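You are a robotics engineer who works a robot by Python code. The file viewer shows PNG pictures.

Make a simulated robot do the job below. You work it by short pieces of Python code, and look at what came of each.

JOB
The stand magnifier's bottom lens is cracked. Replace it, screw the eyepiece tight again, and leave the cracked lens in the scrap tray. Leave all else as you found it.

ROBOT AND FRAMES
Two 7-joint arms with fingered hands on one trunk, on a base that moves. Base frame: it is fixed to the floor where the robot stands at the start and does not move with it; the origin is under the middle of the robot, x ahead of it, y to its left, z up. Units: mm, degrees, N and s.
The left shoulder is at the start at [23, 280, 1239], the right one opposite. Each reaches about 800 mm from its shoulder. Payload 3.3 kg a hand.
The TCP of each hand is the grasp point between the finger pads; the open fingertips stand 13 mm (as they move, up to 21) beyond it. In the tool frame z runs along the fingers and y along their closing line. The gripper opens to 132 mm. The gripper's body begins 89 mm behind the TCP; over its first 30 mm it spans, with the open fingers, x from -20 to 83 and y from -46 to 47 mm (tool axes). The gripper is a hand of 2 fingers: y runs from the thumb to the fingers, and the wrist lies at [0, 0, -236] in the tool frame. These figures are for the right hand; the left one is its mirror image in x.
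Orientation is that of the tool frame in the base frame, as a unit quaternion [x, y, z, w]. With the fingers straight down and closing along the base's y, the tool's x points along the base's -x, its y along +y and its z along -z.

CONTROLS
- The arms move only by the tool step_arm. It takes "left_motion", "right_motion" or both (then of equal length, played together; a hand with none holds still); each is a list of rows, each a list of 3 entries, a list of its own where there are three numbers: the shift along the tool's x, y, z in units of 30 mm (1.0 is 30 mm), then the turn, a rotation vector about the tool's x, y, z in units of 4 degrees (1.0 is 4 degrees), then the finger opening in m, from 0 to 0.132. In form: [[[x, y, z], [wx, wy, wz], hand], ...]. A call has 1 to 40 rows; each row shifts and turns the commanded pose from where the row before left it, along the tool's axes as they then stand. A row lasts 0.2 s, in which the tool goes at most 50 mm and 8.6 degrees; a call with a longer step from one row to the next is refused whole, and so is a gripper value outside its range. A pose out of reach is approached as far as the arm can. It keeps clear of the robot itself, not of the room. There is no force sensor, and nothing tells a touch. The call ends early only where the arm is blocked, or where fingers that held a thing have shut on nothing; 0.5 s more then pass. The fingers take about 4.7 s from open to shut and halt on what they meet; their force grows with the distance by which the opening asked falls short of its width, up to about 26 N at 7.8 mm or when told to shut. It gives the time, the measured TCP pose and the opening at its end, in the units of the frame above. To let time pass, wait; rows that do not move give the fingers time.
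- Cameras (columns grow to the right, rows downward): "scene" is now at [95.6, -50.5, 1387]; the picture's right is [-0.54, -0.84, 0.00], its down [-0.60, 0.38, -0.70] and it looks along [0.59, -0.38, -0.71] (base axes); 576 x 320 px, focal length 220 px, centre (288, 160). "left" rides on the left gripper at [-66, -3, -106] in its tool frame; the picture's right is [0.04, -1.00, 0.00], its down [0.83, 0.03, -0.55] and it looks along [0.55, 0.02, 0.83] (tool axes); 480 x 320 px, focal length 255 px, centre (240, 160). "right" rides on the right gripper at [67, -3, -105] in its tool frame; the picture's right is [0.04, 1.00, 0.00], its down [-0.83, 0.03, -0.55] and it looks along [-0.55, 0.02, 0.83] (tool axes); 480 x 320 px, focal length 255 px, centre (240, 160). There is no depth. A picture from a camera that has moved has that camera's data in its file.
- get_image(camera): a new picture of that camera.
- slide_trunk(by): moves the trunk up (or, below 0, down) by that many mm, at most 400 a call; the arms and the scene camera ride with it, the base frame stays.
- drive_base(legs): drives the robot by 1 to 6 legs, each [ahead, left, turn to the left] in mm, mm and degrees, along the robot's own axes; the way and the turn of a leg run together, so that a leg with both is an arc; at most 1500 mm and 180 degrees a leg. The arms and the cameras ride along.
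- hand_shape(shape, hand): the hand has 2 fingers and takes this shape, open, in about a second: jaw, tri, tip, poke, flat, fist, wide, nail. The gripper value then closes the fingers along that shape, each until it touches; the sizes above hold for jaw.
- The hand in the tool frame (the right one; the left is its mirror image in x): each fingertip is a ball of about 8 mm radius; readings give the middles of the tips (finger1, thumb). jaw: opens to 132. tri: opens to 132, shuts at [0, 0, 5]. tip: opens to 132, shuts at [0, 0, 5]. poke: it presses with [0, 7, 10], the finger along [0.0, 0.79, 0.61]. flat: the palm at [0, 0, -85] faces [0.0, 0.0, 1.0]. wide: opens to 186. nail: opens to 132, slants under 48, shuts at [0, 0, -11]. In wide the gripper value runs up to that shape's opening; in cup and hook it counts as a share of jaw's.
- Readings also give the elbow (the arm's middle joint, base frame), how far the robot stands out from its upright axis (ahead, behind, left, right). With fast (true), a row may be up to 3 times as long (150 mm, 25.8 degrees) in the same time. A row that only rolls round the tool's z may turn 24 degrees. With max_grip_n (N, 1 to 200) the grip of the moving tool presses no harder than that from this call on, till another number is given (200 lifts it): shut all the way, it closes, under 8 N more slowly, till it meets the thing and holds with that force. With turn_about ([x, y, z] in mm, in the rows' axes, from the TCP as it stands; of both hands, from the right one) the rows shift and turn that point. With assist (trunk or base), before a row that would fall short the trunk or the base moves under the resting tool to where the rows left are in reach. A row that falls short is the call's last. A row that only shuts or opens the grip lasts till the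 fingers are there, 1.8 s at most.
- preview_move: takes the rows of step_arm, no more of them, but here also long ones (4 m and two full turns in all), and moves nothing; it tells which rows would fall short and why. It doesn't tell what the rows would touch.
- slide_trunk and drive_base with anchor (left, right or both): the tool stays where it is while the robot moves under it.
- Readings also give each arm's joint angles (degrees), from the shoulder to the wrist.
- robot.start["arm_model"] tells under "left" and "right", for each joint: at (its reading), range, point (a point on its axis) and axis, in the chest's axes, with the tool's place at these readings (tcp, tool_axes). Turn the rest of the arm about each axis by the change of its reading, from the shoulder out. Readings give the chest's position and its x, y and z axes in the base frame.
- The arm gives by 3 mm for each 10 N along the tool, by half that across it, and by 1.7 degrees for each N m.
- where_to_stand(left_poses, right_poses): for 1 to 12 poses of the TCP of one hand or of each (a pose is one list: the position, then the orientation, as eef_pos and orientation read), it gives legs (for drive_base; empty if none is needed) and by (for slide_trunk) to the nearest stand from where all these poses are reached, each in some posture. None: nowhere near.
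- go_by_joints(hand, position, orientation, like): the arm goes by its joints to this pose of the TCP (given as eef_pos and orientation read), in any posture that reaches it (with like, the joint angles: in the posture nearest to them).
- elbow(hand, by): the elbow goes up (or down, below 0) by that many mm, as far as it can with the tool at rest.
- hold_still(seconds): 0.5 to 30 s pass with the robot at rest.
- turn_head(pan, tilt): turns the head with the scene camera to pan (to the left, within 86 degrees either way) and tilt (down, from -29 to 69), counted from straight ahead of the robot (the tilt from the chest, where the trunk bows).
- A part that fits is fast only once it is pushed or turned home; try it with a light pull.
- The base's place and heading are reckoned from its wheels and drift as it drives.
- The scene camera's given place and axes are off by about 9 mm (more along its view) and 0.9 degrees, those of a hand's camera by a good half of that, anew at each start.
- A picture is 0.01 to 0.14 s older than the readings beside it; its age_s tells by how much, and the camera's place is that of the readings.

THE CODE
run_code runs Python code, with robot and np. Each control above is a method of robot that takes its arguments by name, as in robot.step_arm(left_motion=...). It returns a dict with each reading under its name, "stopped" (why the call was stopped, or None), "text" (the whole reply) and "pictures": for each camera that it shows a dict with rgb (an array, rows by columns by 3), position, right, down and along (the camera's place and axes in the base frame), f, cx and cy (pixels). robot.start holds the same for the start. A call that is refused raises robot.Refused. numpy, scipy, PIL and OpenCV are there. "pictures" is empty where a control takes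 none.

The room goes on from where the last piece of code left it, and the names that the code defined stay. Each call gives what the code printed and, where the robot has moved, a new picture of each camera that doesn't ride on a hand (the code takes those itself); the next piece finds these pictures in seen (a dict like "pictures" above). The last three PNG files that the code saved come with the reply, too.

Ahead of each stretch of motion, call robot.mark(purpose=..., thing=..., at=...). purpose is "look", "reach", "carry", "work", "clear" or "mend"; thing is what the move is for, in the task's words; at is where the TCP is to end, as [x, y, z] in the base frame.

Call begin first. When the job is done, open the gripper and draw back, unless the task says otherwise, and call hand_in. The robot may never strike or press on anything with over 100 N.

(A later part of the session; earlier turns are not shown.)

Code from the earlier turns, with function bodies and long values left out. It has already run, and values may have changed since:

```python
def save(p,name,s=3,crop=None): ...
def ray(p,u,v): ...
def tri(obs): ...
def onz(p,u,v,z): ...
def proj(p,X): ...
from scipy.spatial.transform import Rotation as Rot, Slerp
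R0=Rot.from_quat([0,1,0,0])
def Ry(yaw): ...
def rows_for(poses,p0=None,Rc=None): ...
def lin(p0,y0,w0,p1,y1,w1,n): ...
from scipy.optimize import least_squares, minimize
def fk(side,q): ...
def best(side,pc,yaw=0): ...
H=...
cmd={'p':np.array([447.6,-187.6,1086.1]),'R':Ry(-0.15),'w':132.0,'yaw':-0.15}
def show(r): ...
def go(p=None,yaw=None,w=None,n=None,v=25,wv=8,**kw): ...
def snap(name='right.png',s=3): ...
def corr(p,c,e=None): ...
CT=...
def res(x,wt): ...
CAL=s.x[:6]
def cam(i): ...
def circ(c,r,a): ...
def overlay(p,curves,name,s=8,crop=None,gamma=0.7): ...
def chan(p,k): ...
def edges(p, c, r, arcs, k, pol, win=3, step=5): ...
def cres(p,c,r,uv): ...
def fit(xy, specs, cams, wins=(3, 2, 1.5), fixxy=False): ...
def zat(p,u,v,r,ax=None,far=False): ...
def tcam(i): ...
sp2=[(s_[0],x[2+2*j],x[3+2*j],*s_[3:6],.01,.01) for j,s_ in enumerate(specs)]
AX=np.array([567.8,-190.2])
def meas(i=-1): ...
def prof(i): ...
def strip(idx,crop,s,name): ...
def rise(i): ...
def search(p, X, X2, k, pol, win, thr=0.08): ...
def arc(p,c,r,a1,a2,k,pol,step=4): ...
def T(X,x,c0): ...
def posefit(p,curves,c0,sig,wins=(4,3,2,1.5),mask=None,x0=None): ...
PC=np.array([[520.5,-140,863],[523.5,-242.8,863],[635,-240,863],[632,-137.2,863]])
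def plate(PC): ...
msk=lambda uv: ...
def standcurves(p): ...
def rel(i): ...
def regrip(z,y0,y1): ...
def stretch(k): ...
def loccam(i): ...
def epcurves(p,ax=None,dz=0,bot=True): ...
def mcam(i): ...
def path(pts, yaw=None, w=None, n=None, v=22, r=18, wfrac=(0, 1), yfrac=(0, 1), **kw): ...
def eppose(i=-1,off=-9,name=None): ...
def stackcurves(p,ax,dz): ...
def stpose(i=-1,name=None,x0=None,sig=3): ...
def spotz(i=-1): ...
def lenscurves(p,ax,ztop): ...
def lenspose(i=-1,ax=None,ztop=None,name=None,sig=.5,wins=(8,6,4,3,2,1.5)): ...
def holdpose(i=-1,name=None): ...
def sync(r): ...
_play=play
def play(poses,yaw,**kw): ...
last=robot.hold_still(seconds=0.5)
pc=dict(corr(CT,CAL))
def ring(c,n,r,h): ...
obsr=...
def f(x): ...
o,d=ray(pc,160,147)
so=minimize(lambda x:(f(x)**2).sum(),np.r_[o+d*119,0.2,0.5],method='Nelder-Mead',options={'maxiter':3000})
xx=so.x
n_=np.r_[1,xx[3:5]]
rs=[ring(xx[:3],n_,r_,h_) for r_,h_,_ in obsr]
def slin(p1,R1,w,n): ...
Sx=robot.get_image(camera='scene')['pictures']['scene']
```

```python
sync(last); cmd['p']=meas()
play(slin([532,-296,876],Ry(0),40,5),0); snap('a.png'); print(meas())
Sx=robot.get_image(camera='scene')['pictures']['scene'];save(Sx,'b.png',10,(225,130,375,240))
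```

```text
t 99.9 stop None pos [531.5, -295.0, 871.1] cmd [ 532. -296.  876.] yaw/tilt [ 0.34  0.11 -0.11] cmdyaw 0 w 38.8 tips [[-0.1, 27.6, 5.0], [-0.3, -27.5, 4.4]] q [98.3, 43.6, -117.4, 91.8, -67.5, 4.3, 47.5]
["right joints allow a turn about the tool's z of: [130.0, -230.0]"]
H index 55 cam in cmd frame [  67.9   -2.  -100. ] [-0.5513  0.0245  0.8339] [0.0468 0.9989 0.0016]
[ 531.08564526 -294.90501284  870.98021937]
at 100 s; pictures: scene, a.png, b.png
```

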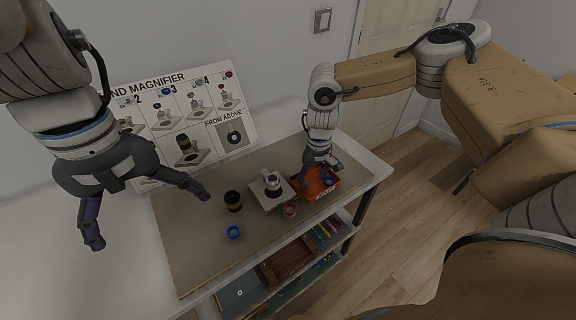

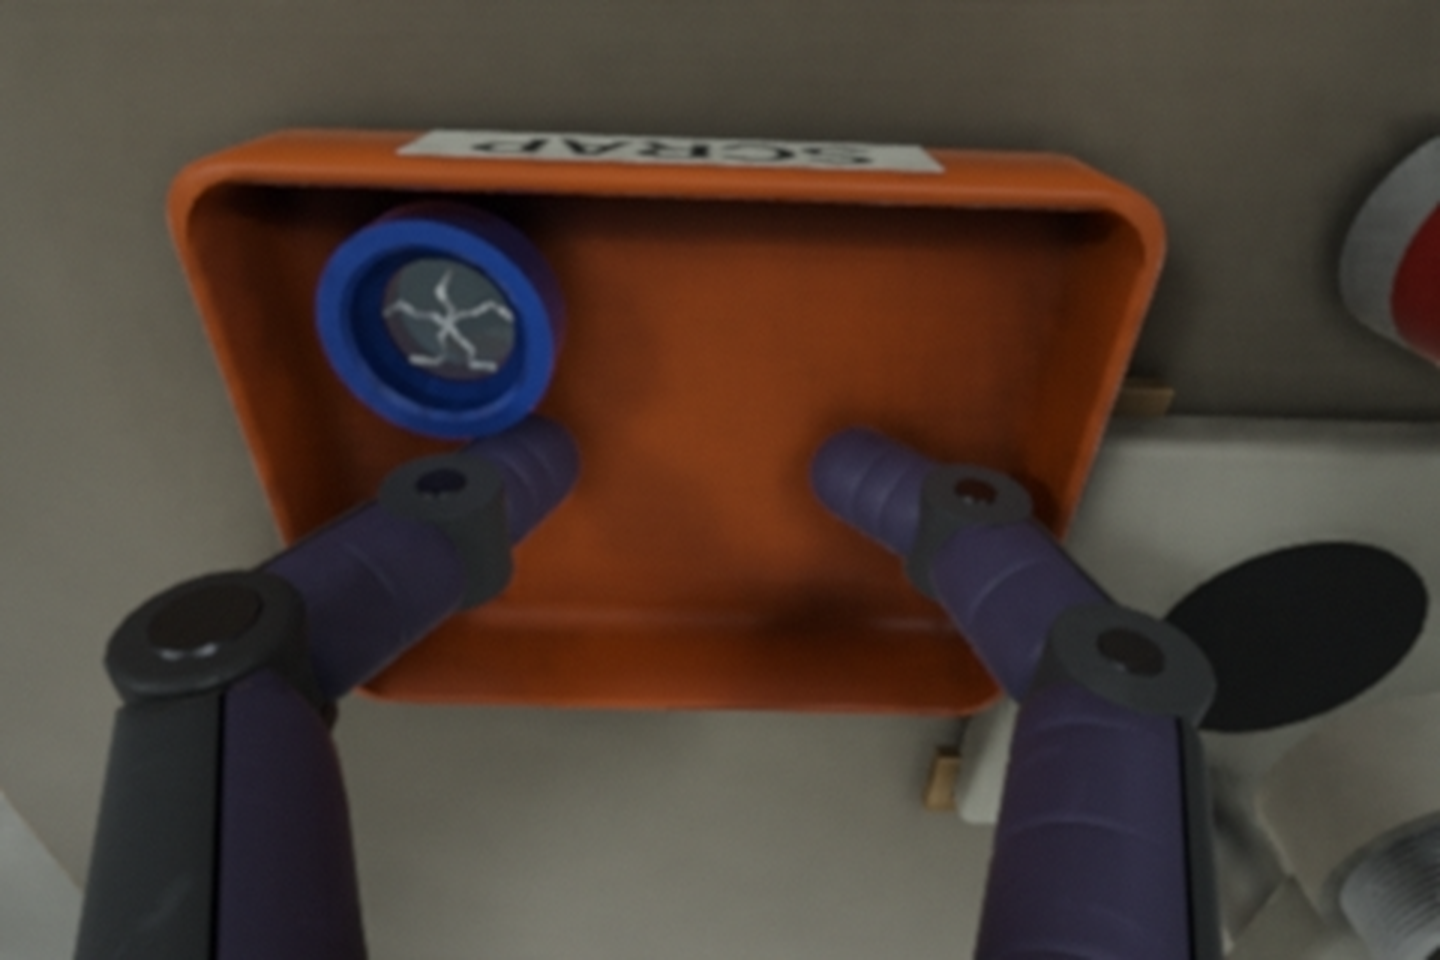

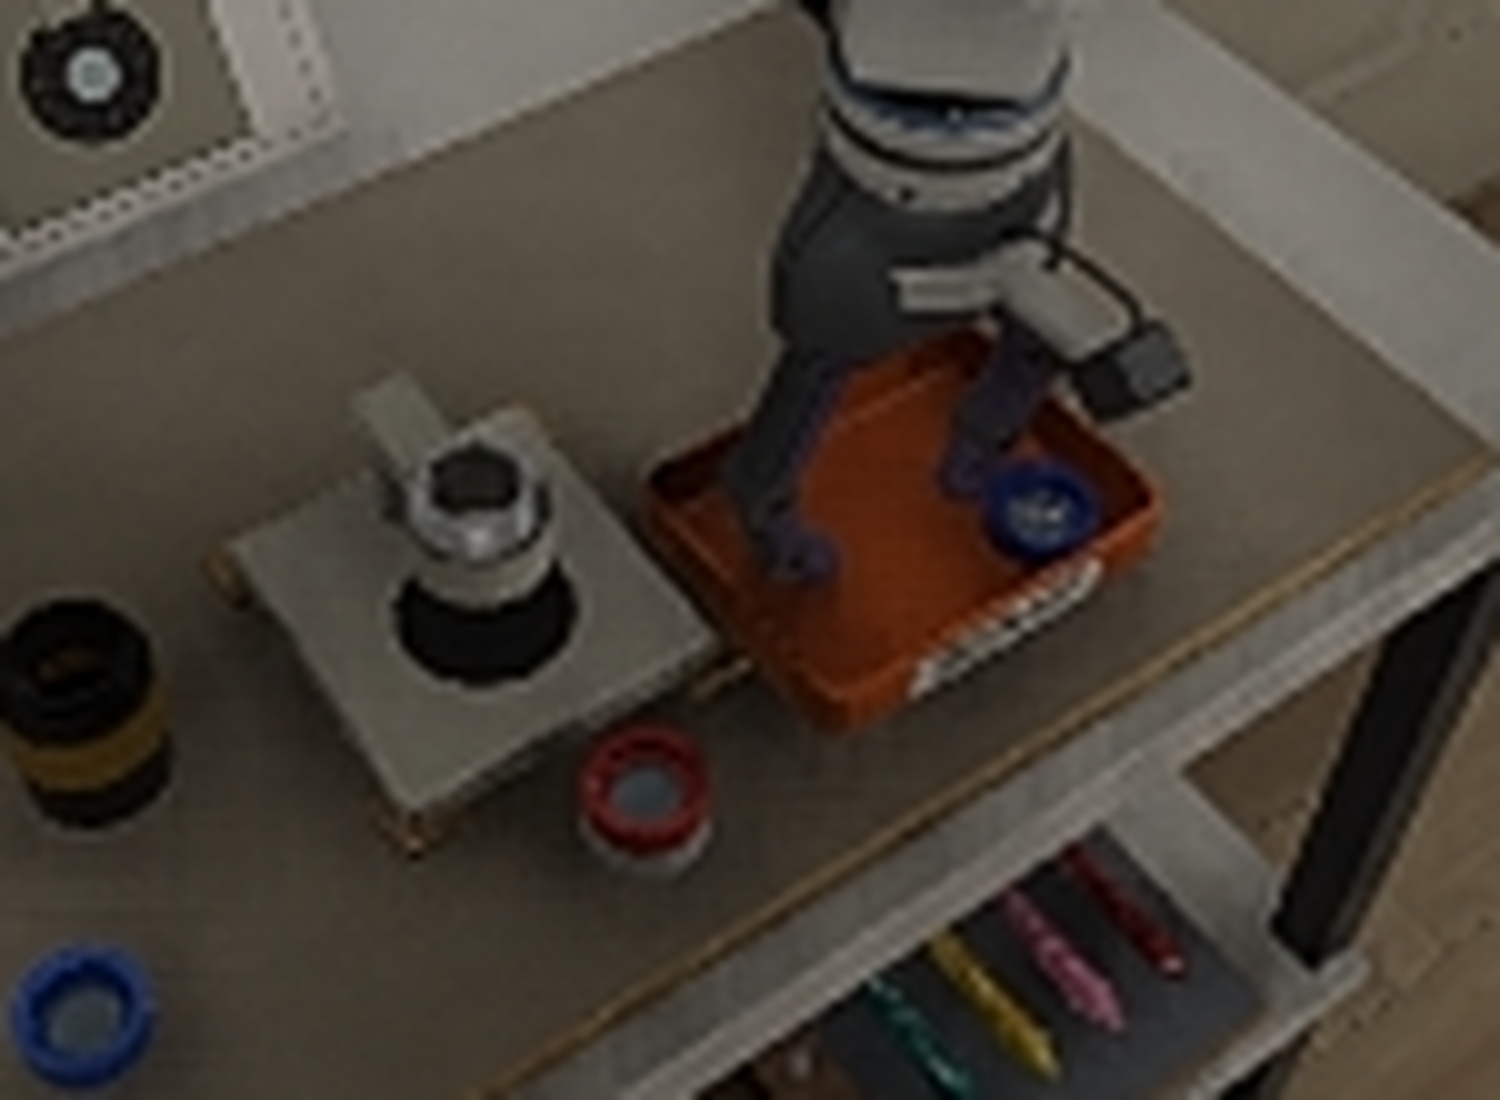

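```python
sync(last); cmd['p']=meas()
robot.mark(purpose='mend',thing='scrap tray (slide back to its place)',at=[534,-394,871])
play(slin([534,-345,871],Ry(0),40,8),0); snap('a.png'); print(meas())
Sx=robot.get_image(camera='scene')['pictures']['scene'];save(Sx,'b.png',10,(225,130,375,240))
```

```text
t 102.5 stop None pos [533.6, -346.6, 870.7] cmd [ 534. -345.  871.] yaw/tilt [-0.23 -0.34 -0.34] cmdyaw 0 w 38.8 tips [[-0.1, 27.6, 5.0], [-0.3, -27.5, 4.4]] q [99.8, 48.3, -120.8, 87.4, -65.9, 6.3, 39.1]
["right joints allow a turn about the tool's z of: [140.0, -220.0]"]
H index 56 cam in cmd frame [  67.8   -2.2 -105.3] [-0.5584  0.0184  0.8294] [0.0395 0.9992 0.0045]
[ 533.61952157 -345.84865793  871.19370454]
at 103 s; pictures: scene, a.png, b.png
```

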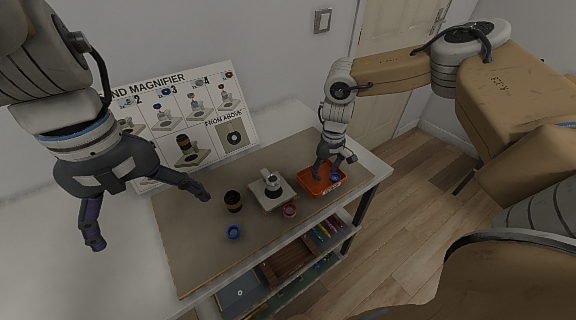

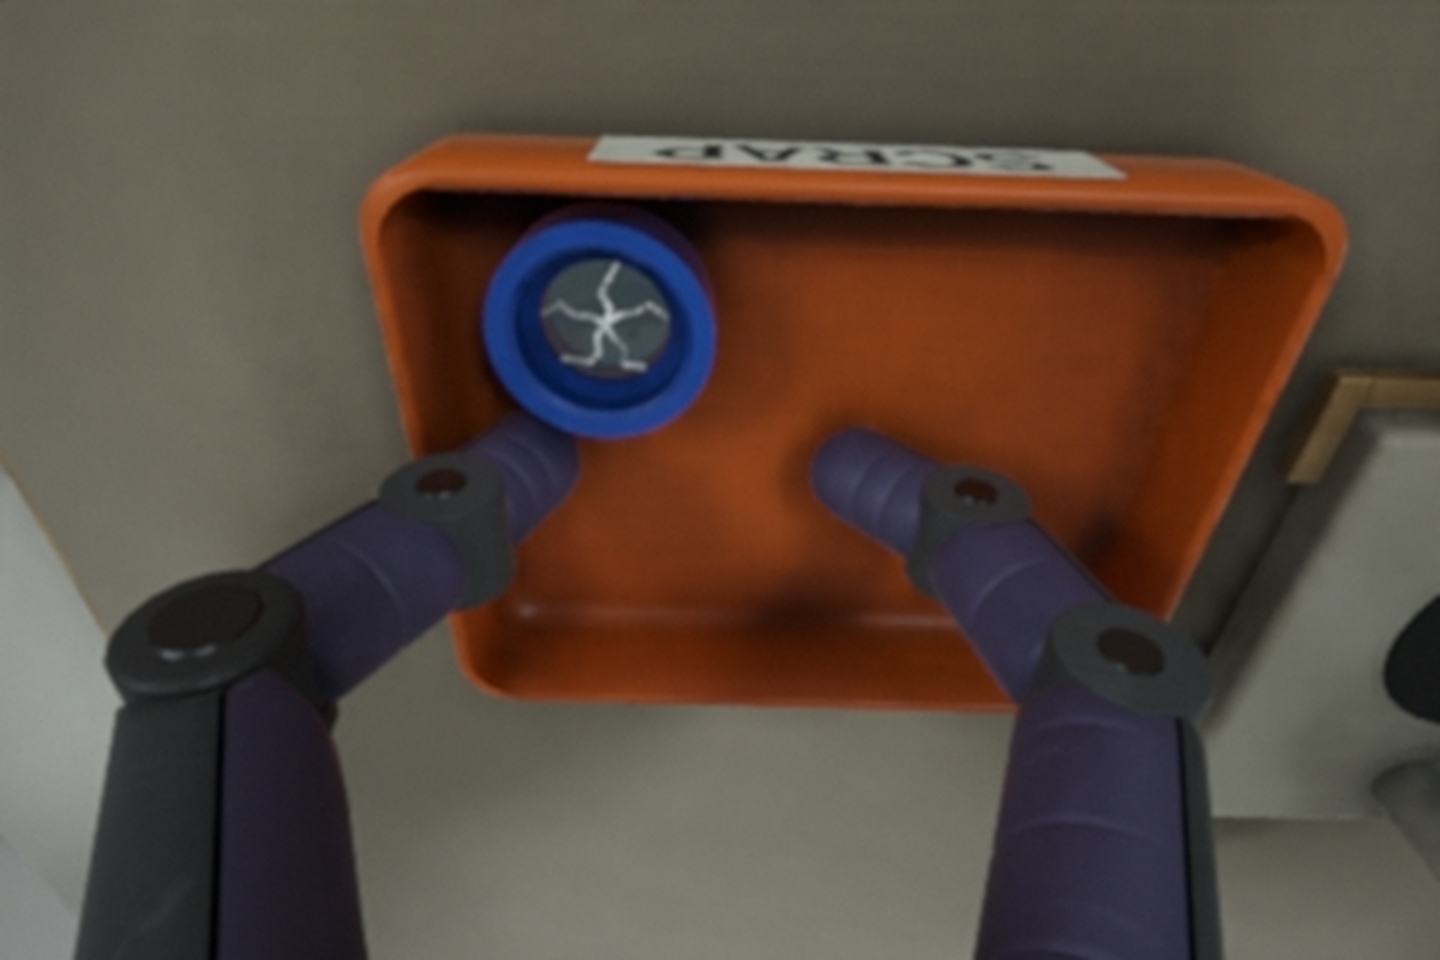

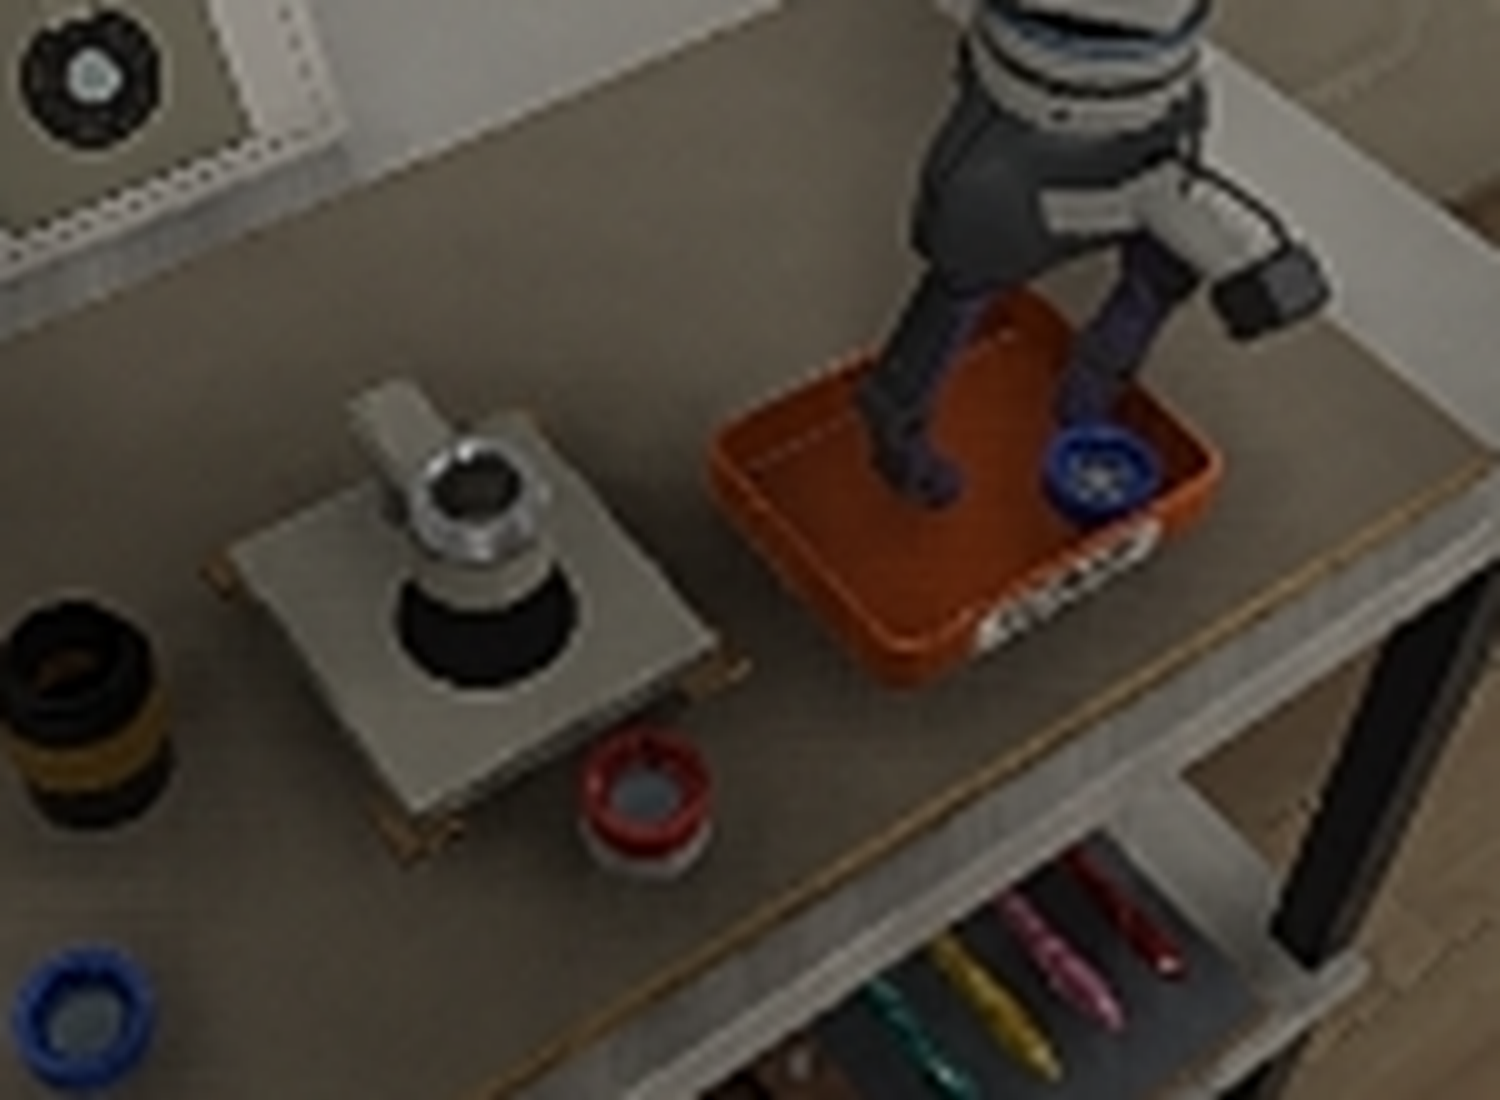

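```python
go([534.5,-406,871],n=7); snap('a.png'); print(meas())
sync(last); cmd['p']=meas()
robot.mark(purpose='clear',thing='scrap tray',at=[534,-390,935])
path([[535,-402,900],[533,-385,938]],yaw=0,w=47,v=14); snap('b.png'); print(meas())
Sx=robot.get_image(camera='scene')['pictures']['scene'];save(Sx,'c.png',8,(215,120,400,250))
```

```text
t 104.3 stop None pos [534.2, -407.6, 873.2] cmd [ 534.5 -406.   871. ] yaw/tilt [-0.12 -0.34 -0.23] cmdyaw 0 w 38.8 tips [[-0.1, 27.6, 5.0], [-0.3, -27.5, 4.4]] q [100.4, 52.6, -123.0, 78.6, -65.6, 10.0, 26.8]
["right joints allow a turn about the tool's z of: [150.0, -200.0]"]
H index 57 cam in cmd frame [  67.6   -4.8 -106.8] [-0.5574  0.0189  0.83  ] [0.0395 0.9993 0.0037]
[ 534.26713556 -407.97672533  873.19590486]
t 105.8 stop None pos [533.4, -383.4, 938.1] cmd [ 533. -385.  938.] yaw/tilt [-0.23  0.   -0.  ] cmdyaw 0 w 45.8 tips [[0.0, 31.4, 5.0], [0.8, -31.7, 5.4]] q [108.9, 52.4, -119.3, 84.7, -76.0, 12.0, 31.2]
["right joints allow a turn about the tool's z of: [140.0, -210.0]"]
H index 58 cam in cmd frame [  65.9   -0.5 -105.7] [-0.551   0.0209  0.8342] [0.038  0.9993 0.0003]
[ 533.65573278 -383.08361147  938.4       ]
at 106 s; pictures: scene, a.png, b.png, c.png
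```

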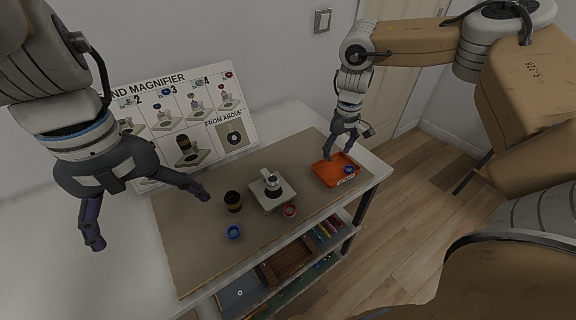

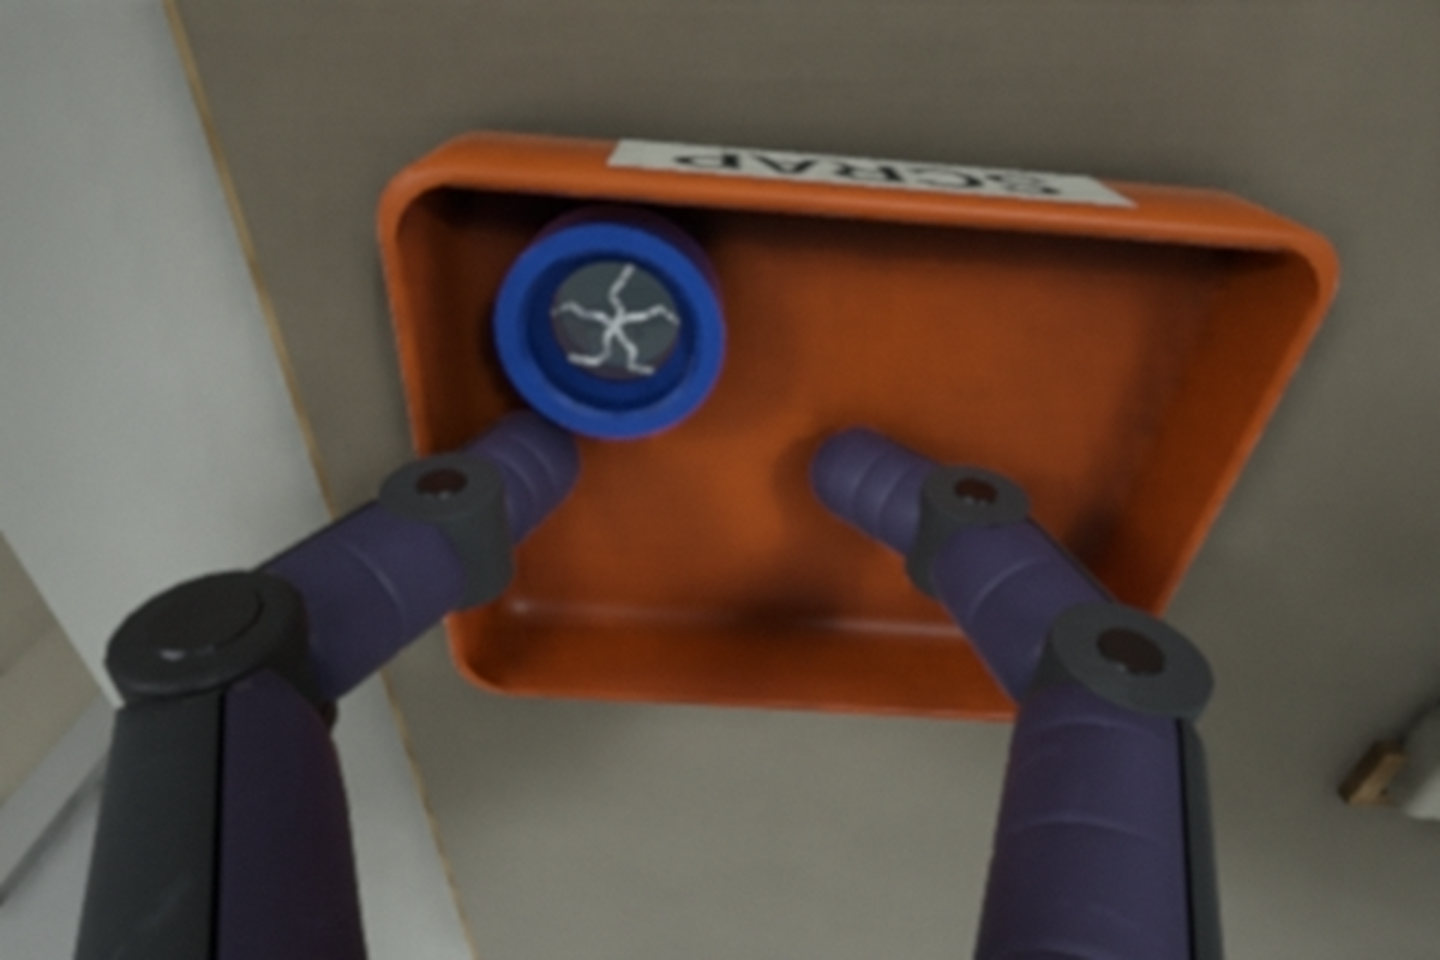

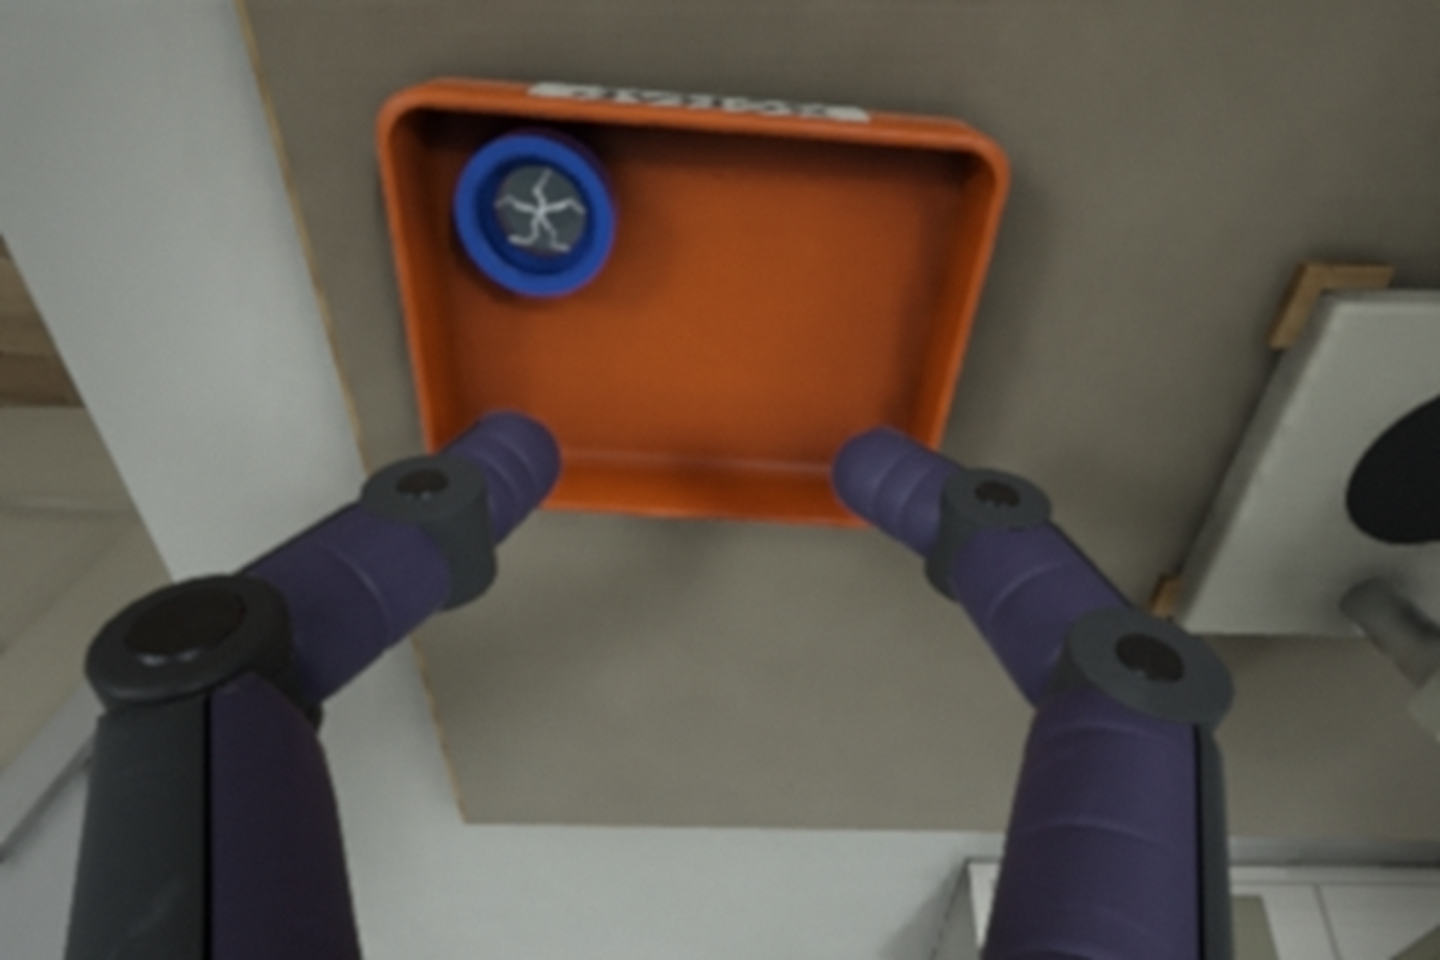

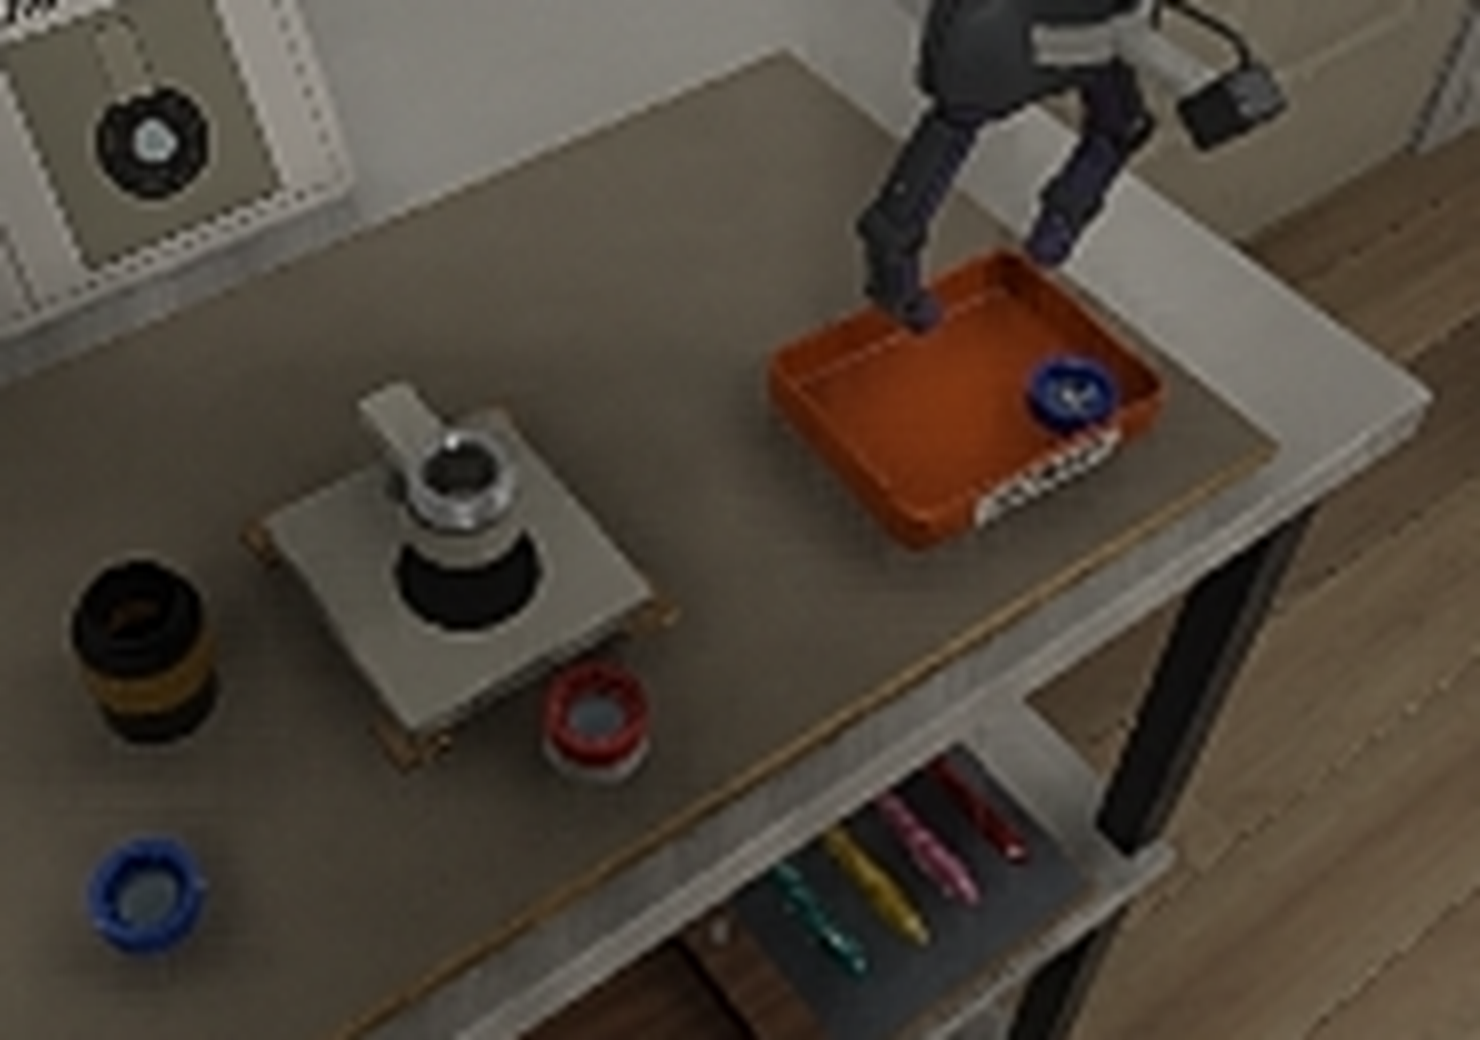

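```python
cmd['p']=cmd['p']+np.array([0.5,1.2,0.3]); cmd['R']=Ry(-0.15); cmd['yaw']=-0.15
LX=np.array([513.,-21.])
robot.mark(purpose='reach',thing='spare lens',at=[*LX,868])
path([[524,-171,952]],yaw=0,v=28); snap('a.png'); iE=len(H)-1; print(meas())
p=tcam(iE); save(p,'b.png',10,(190,90,280,205))
```

```text
t 107.8 stop None pos [522.7, -169.2, 948.0] cmd [ 524. -171.  952.] yaw/tilt [-0.23  0.11  0.  ] cmdyaw 0 w 46.1 tips [[0.0, 31.4, 5.0], [0.8, -31.7, 5.4]] q [110.0, 26.7, -116.4, 101.0, -69.7, 13.3, 73.0]
["right joints allow a turn about the tool's z of: [100.0, -250.0]"]
H index 59 cam in cmd frame [  68.1   -0.7 -101.5] [-0.5498  0.0192  0.8351] [0.0367 0.9993 0.0012]
[ 522.6006665  -169.08340133  948.18329933]
at 108 s; pictures: scene, a.png, b.png
```

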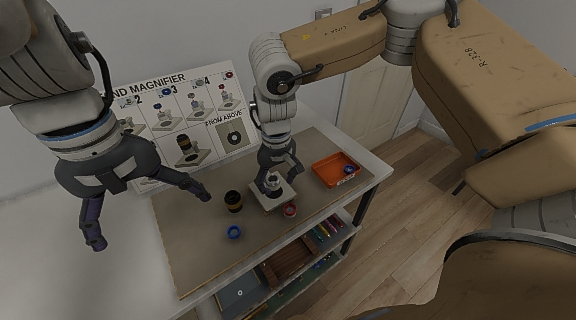

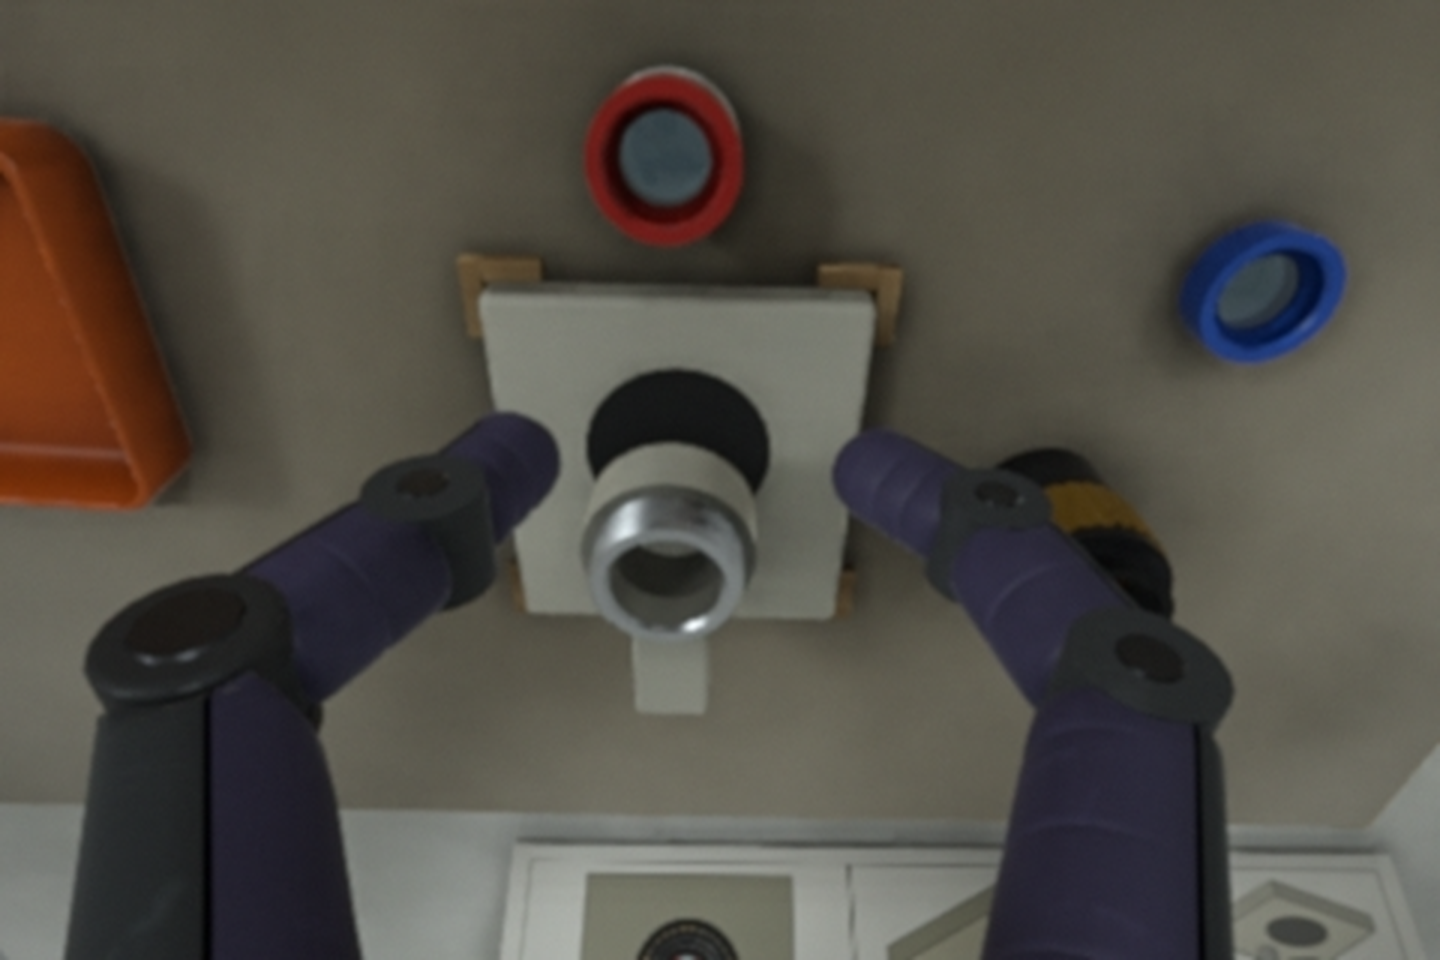

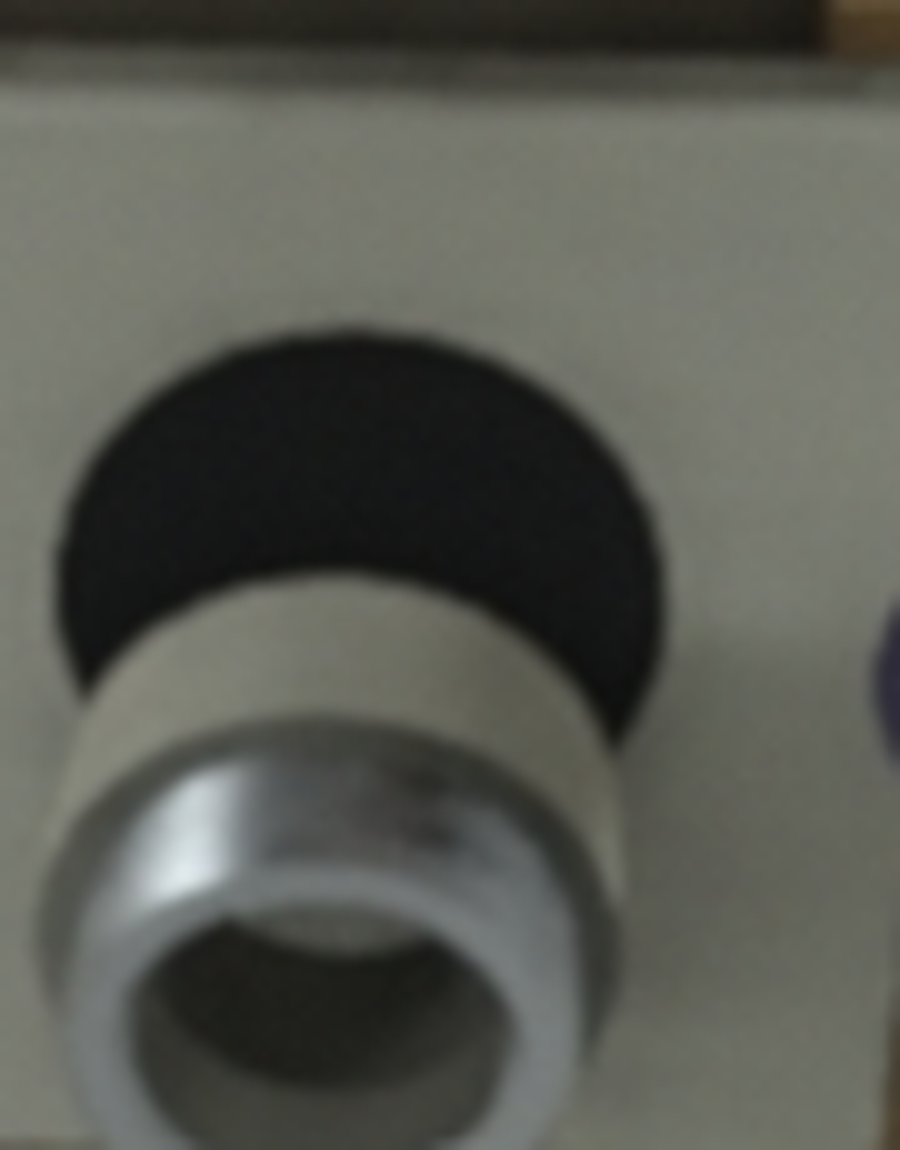

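```python
cmd['p']=meas()+np.array([0.7,0,0.9]); cmd['R']=Ry(-0.2); cmd['yaw']=-0.2; H[iE]['cp']=cmd['p'].copy(); H[iE]['cR']=cmd['R']
p=tcam(iE); g0=onz(p,678/3,443/3,864); print(g0)
xh=fit(g0[:2],sp2[:3],[p],wins=(6,4,3,2))
SH=xh[:2]-AX; print('shift',SH); AX=xh[:2].copy(); PC[:,:2]+=SH
g0=onz(p,1268/3,298/3,868.5); L1=lenspose(iE,g0[:2],868.5)
print('stack',onz(p,665/3,160/3,880))
LX=g0[:2].copy(); print(LX)
path([[*LX,945],[*LX,888]],yaw=0,r=45,v=24); snap('a.png'); L1=lenspose(ax=LX,ztop=868.5,name='b.png'); print(meas())
```

```text
[ 564.86854542 -175.78567059  864.        ]
xy [ 568.25 -175.64] rms px 0.56 [('spot', 864.1, 26.59, 33), ('holderbot', 892.8, 21.13, 23), ('epbot', 912.9, 20.93, 23)]
shift [ 0.44612519 14.56168504]
lens top 59 [513.9  -28.45 870.56] rel tcp [ -9.4  140.64 -78.52] tilt [0.07 0.08] 0.1 148
stack [ 485.44731156 -178.67368732  880.        ]
[513.74832953 -28.41997391]
t 110.5 stop None pos [512.4, -33.6, 890.9] cmd [513.7 -28.4 888. ] yaw/tilt [ 0.23  0.11 -0.11] cmdyaw 0 w 46.1 tips [[0.0, 31.4, 5.0], [0.8, -31.7, 5.4]] q [99.5, 2.6, -114.7, 86.3, -66.3, 10.1, 83.6]
["right joints allow a turn about the tool's z of: [90.0, -270.0]"]
H index 60 cam in cmd frame [  68.25   -7.38 -107.9 ] [-0.5487  0.0249  0.8356] [0.0471 0.9989 0.0012]
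lens top 60 [513.83 -21.85 868.3 ] rel tcp [  0.08   6.57 -19.7 ] tilt [0.58 2.76] 0.1 140
crop (200, 93, 287, 182) 8
[512.23887367 -33.17169197 890.83028282]
at 111 s; pictures: scene, a.png, b.png
```

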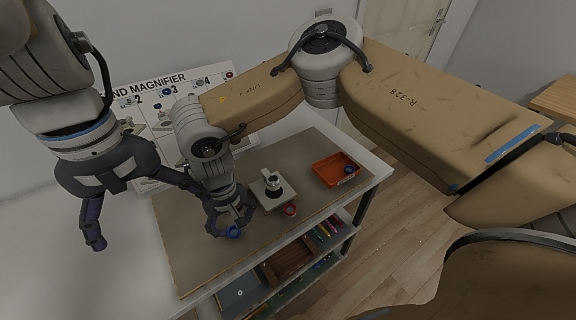

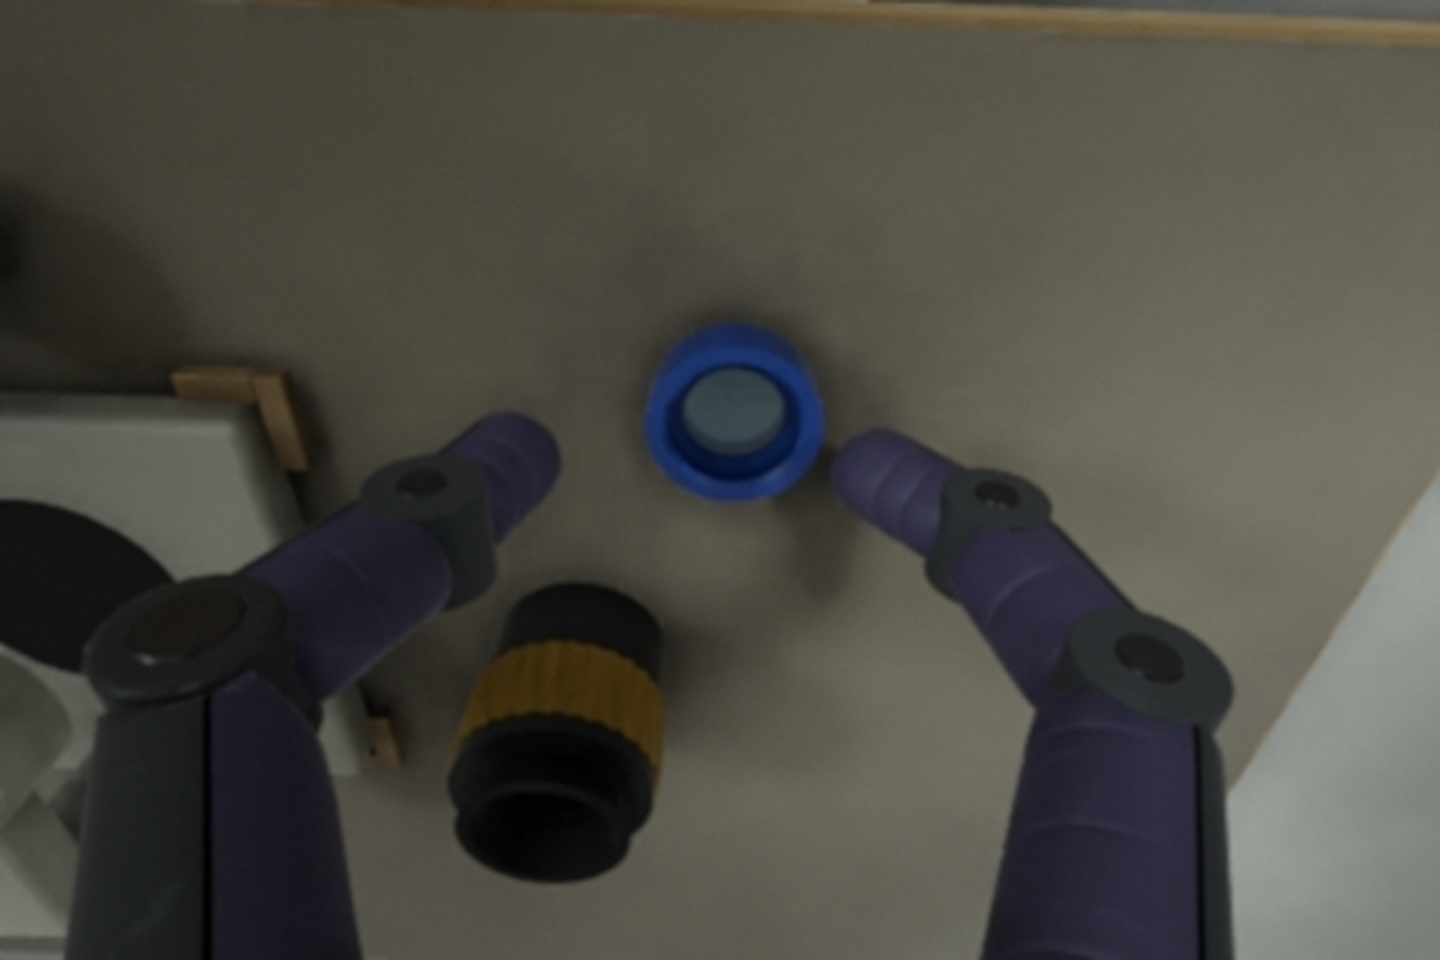

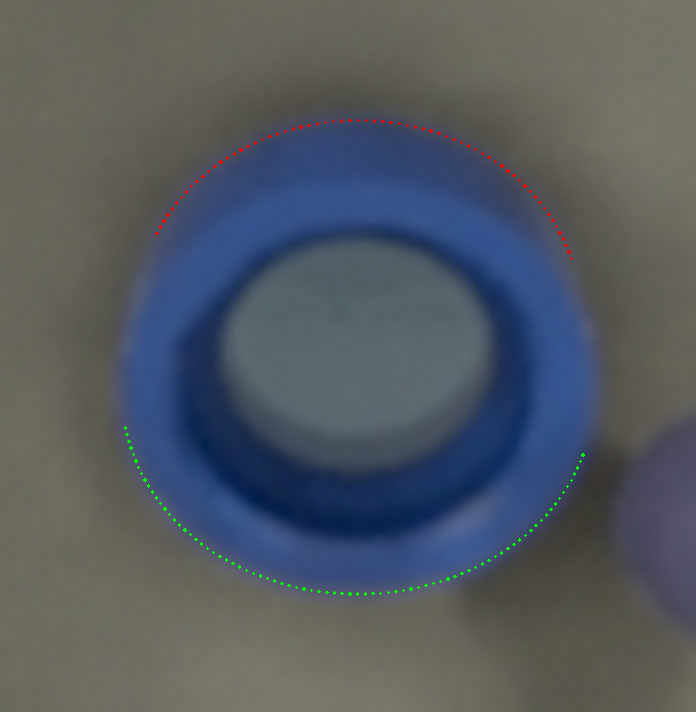

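```python
snap('a.png'); L1=lenspose(ax=[513.8,-22],ztop=867,sig=.1); print(meas())
d=meas()+np.array([0.7,0.7,0.6])-cmd['p']; cmd['p']=cmd['p']+d; cmd['R']=Ry(0.2); cmd['yaw']=0.2; L1=L1+d; print(L1)
path([[L1[0]+0.3,L1[1]-0.3,881],[L1[0]+0.5,L1[1]-0.3,869.5]],yaw=0,n=4); snap('a.png'); L1=lenspose(name='b.png',sig=.1); print(meas()); lenspose(44,sig=.1)
strip([44,len(H)-1],(185,105,280,205),8,'c.png')
```

```text
H index 61 cam in cmd frame [  68.25   -7.38 -107.9 ] [-0.5487  0.0249  0.8356] [0.0471 0.9989 0.0012]
lens top 61 [513.83 -21.78 867.67] rel tcp [  0.08   6.64 -20.33] tilt [0.01 0.05] 0.19 146
[512.23887367 -33.17169197 890.83028282]
[513.02164902 -25.82705852 871.10406766]
t 112.1 stop None pos [513.9, -22.8, 868.0] cmd [513.5 -26.1 869.5] yaw/tilt [ 0.34  0.11 -0.11] cmdyaw 0 w 46.1 tips [[0.0, 31.4, 5.0], [0.8, -31.7, 5.4]] q [92.3, 1.5, -109.0, 80.3, -71.7, 4.5, 78.9]
["right joints allow a turn about the tool's z of: [100.0, 0.0]"]
H index 62 cam in cmd frame [  64.02    0.33 -104.9 ] [-0.5505  0.0255  0.8344] [0.0484 0.9989 0.0015]
lens top 62 [512.55 -28.6  869.74] rel tcp [-0.97 -2.48  0.24] tilt [0.02 0.04] 0.1 148
crop (179, 105, 274, 202) 8
[514.98564526 -22.70501284 868.63021937]
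lens top 44 [ 566.83 -189.18  934.94] rel tcp [-0.17  0.62  0.34] tilt [-0.02  0.  ] 0.1 148
at 112 s; pictures: scene, a.png, b.png, c.png
```

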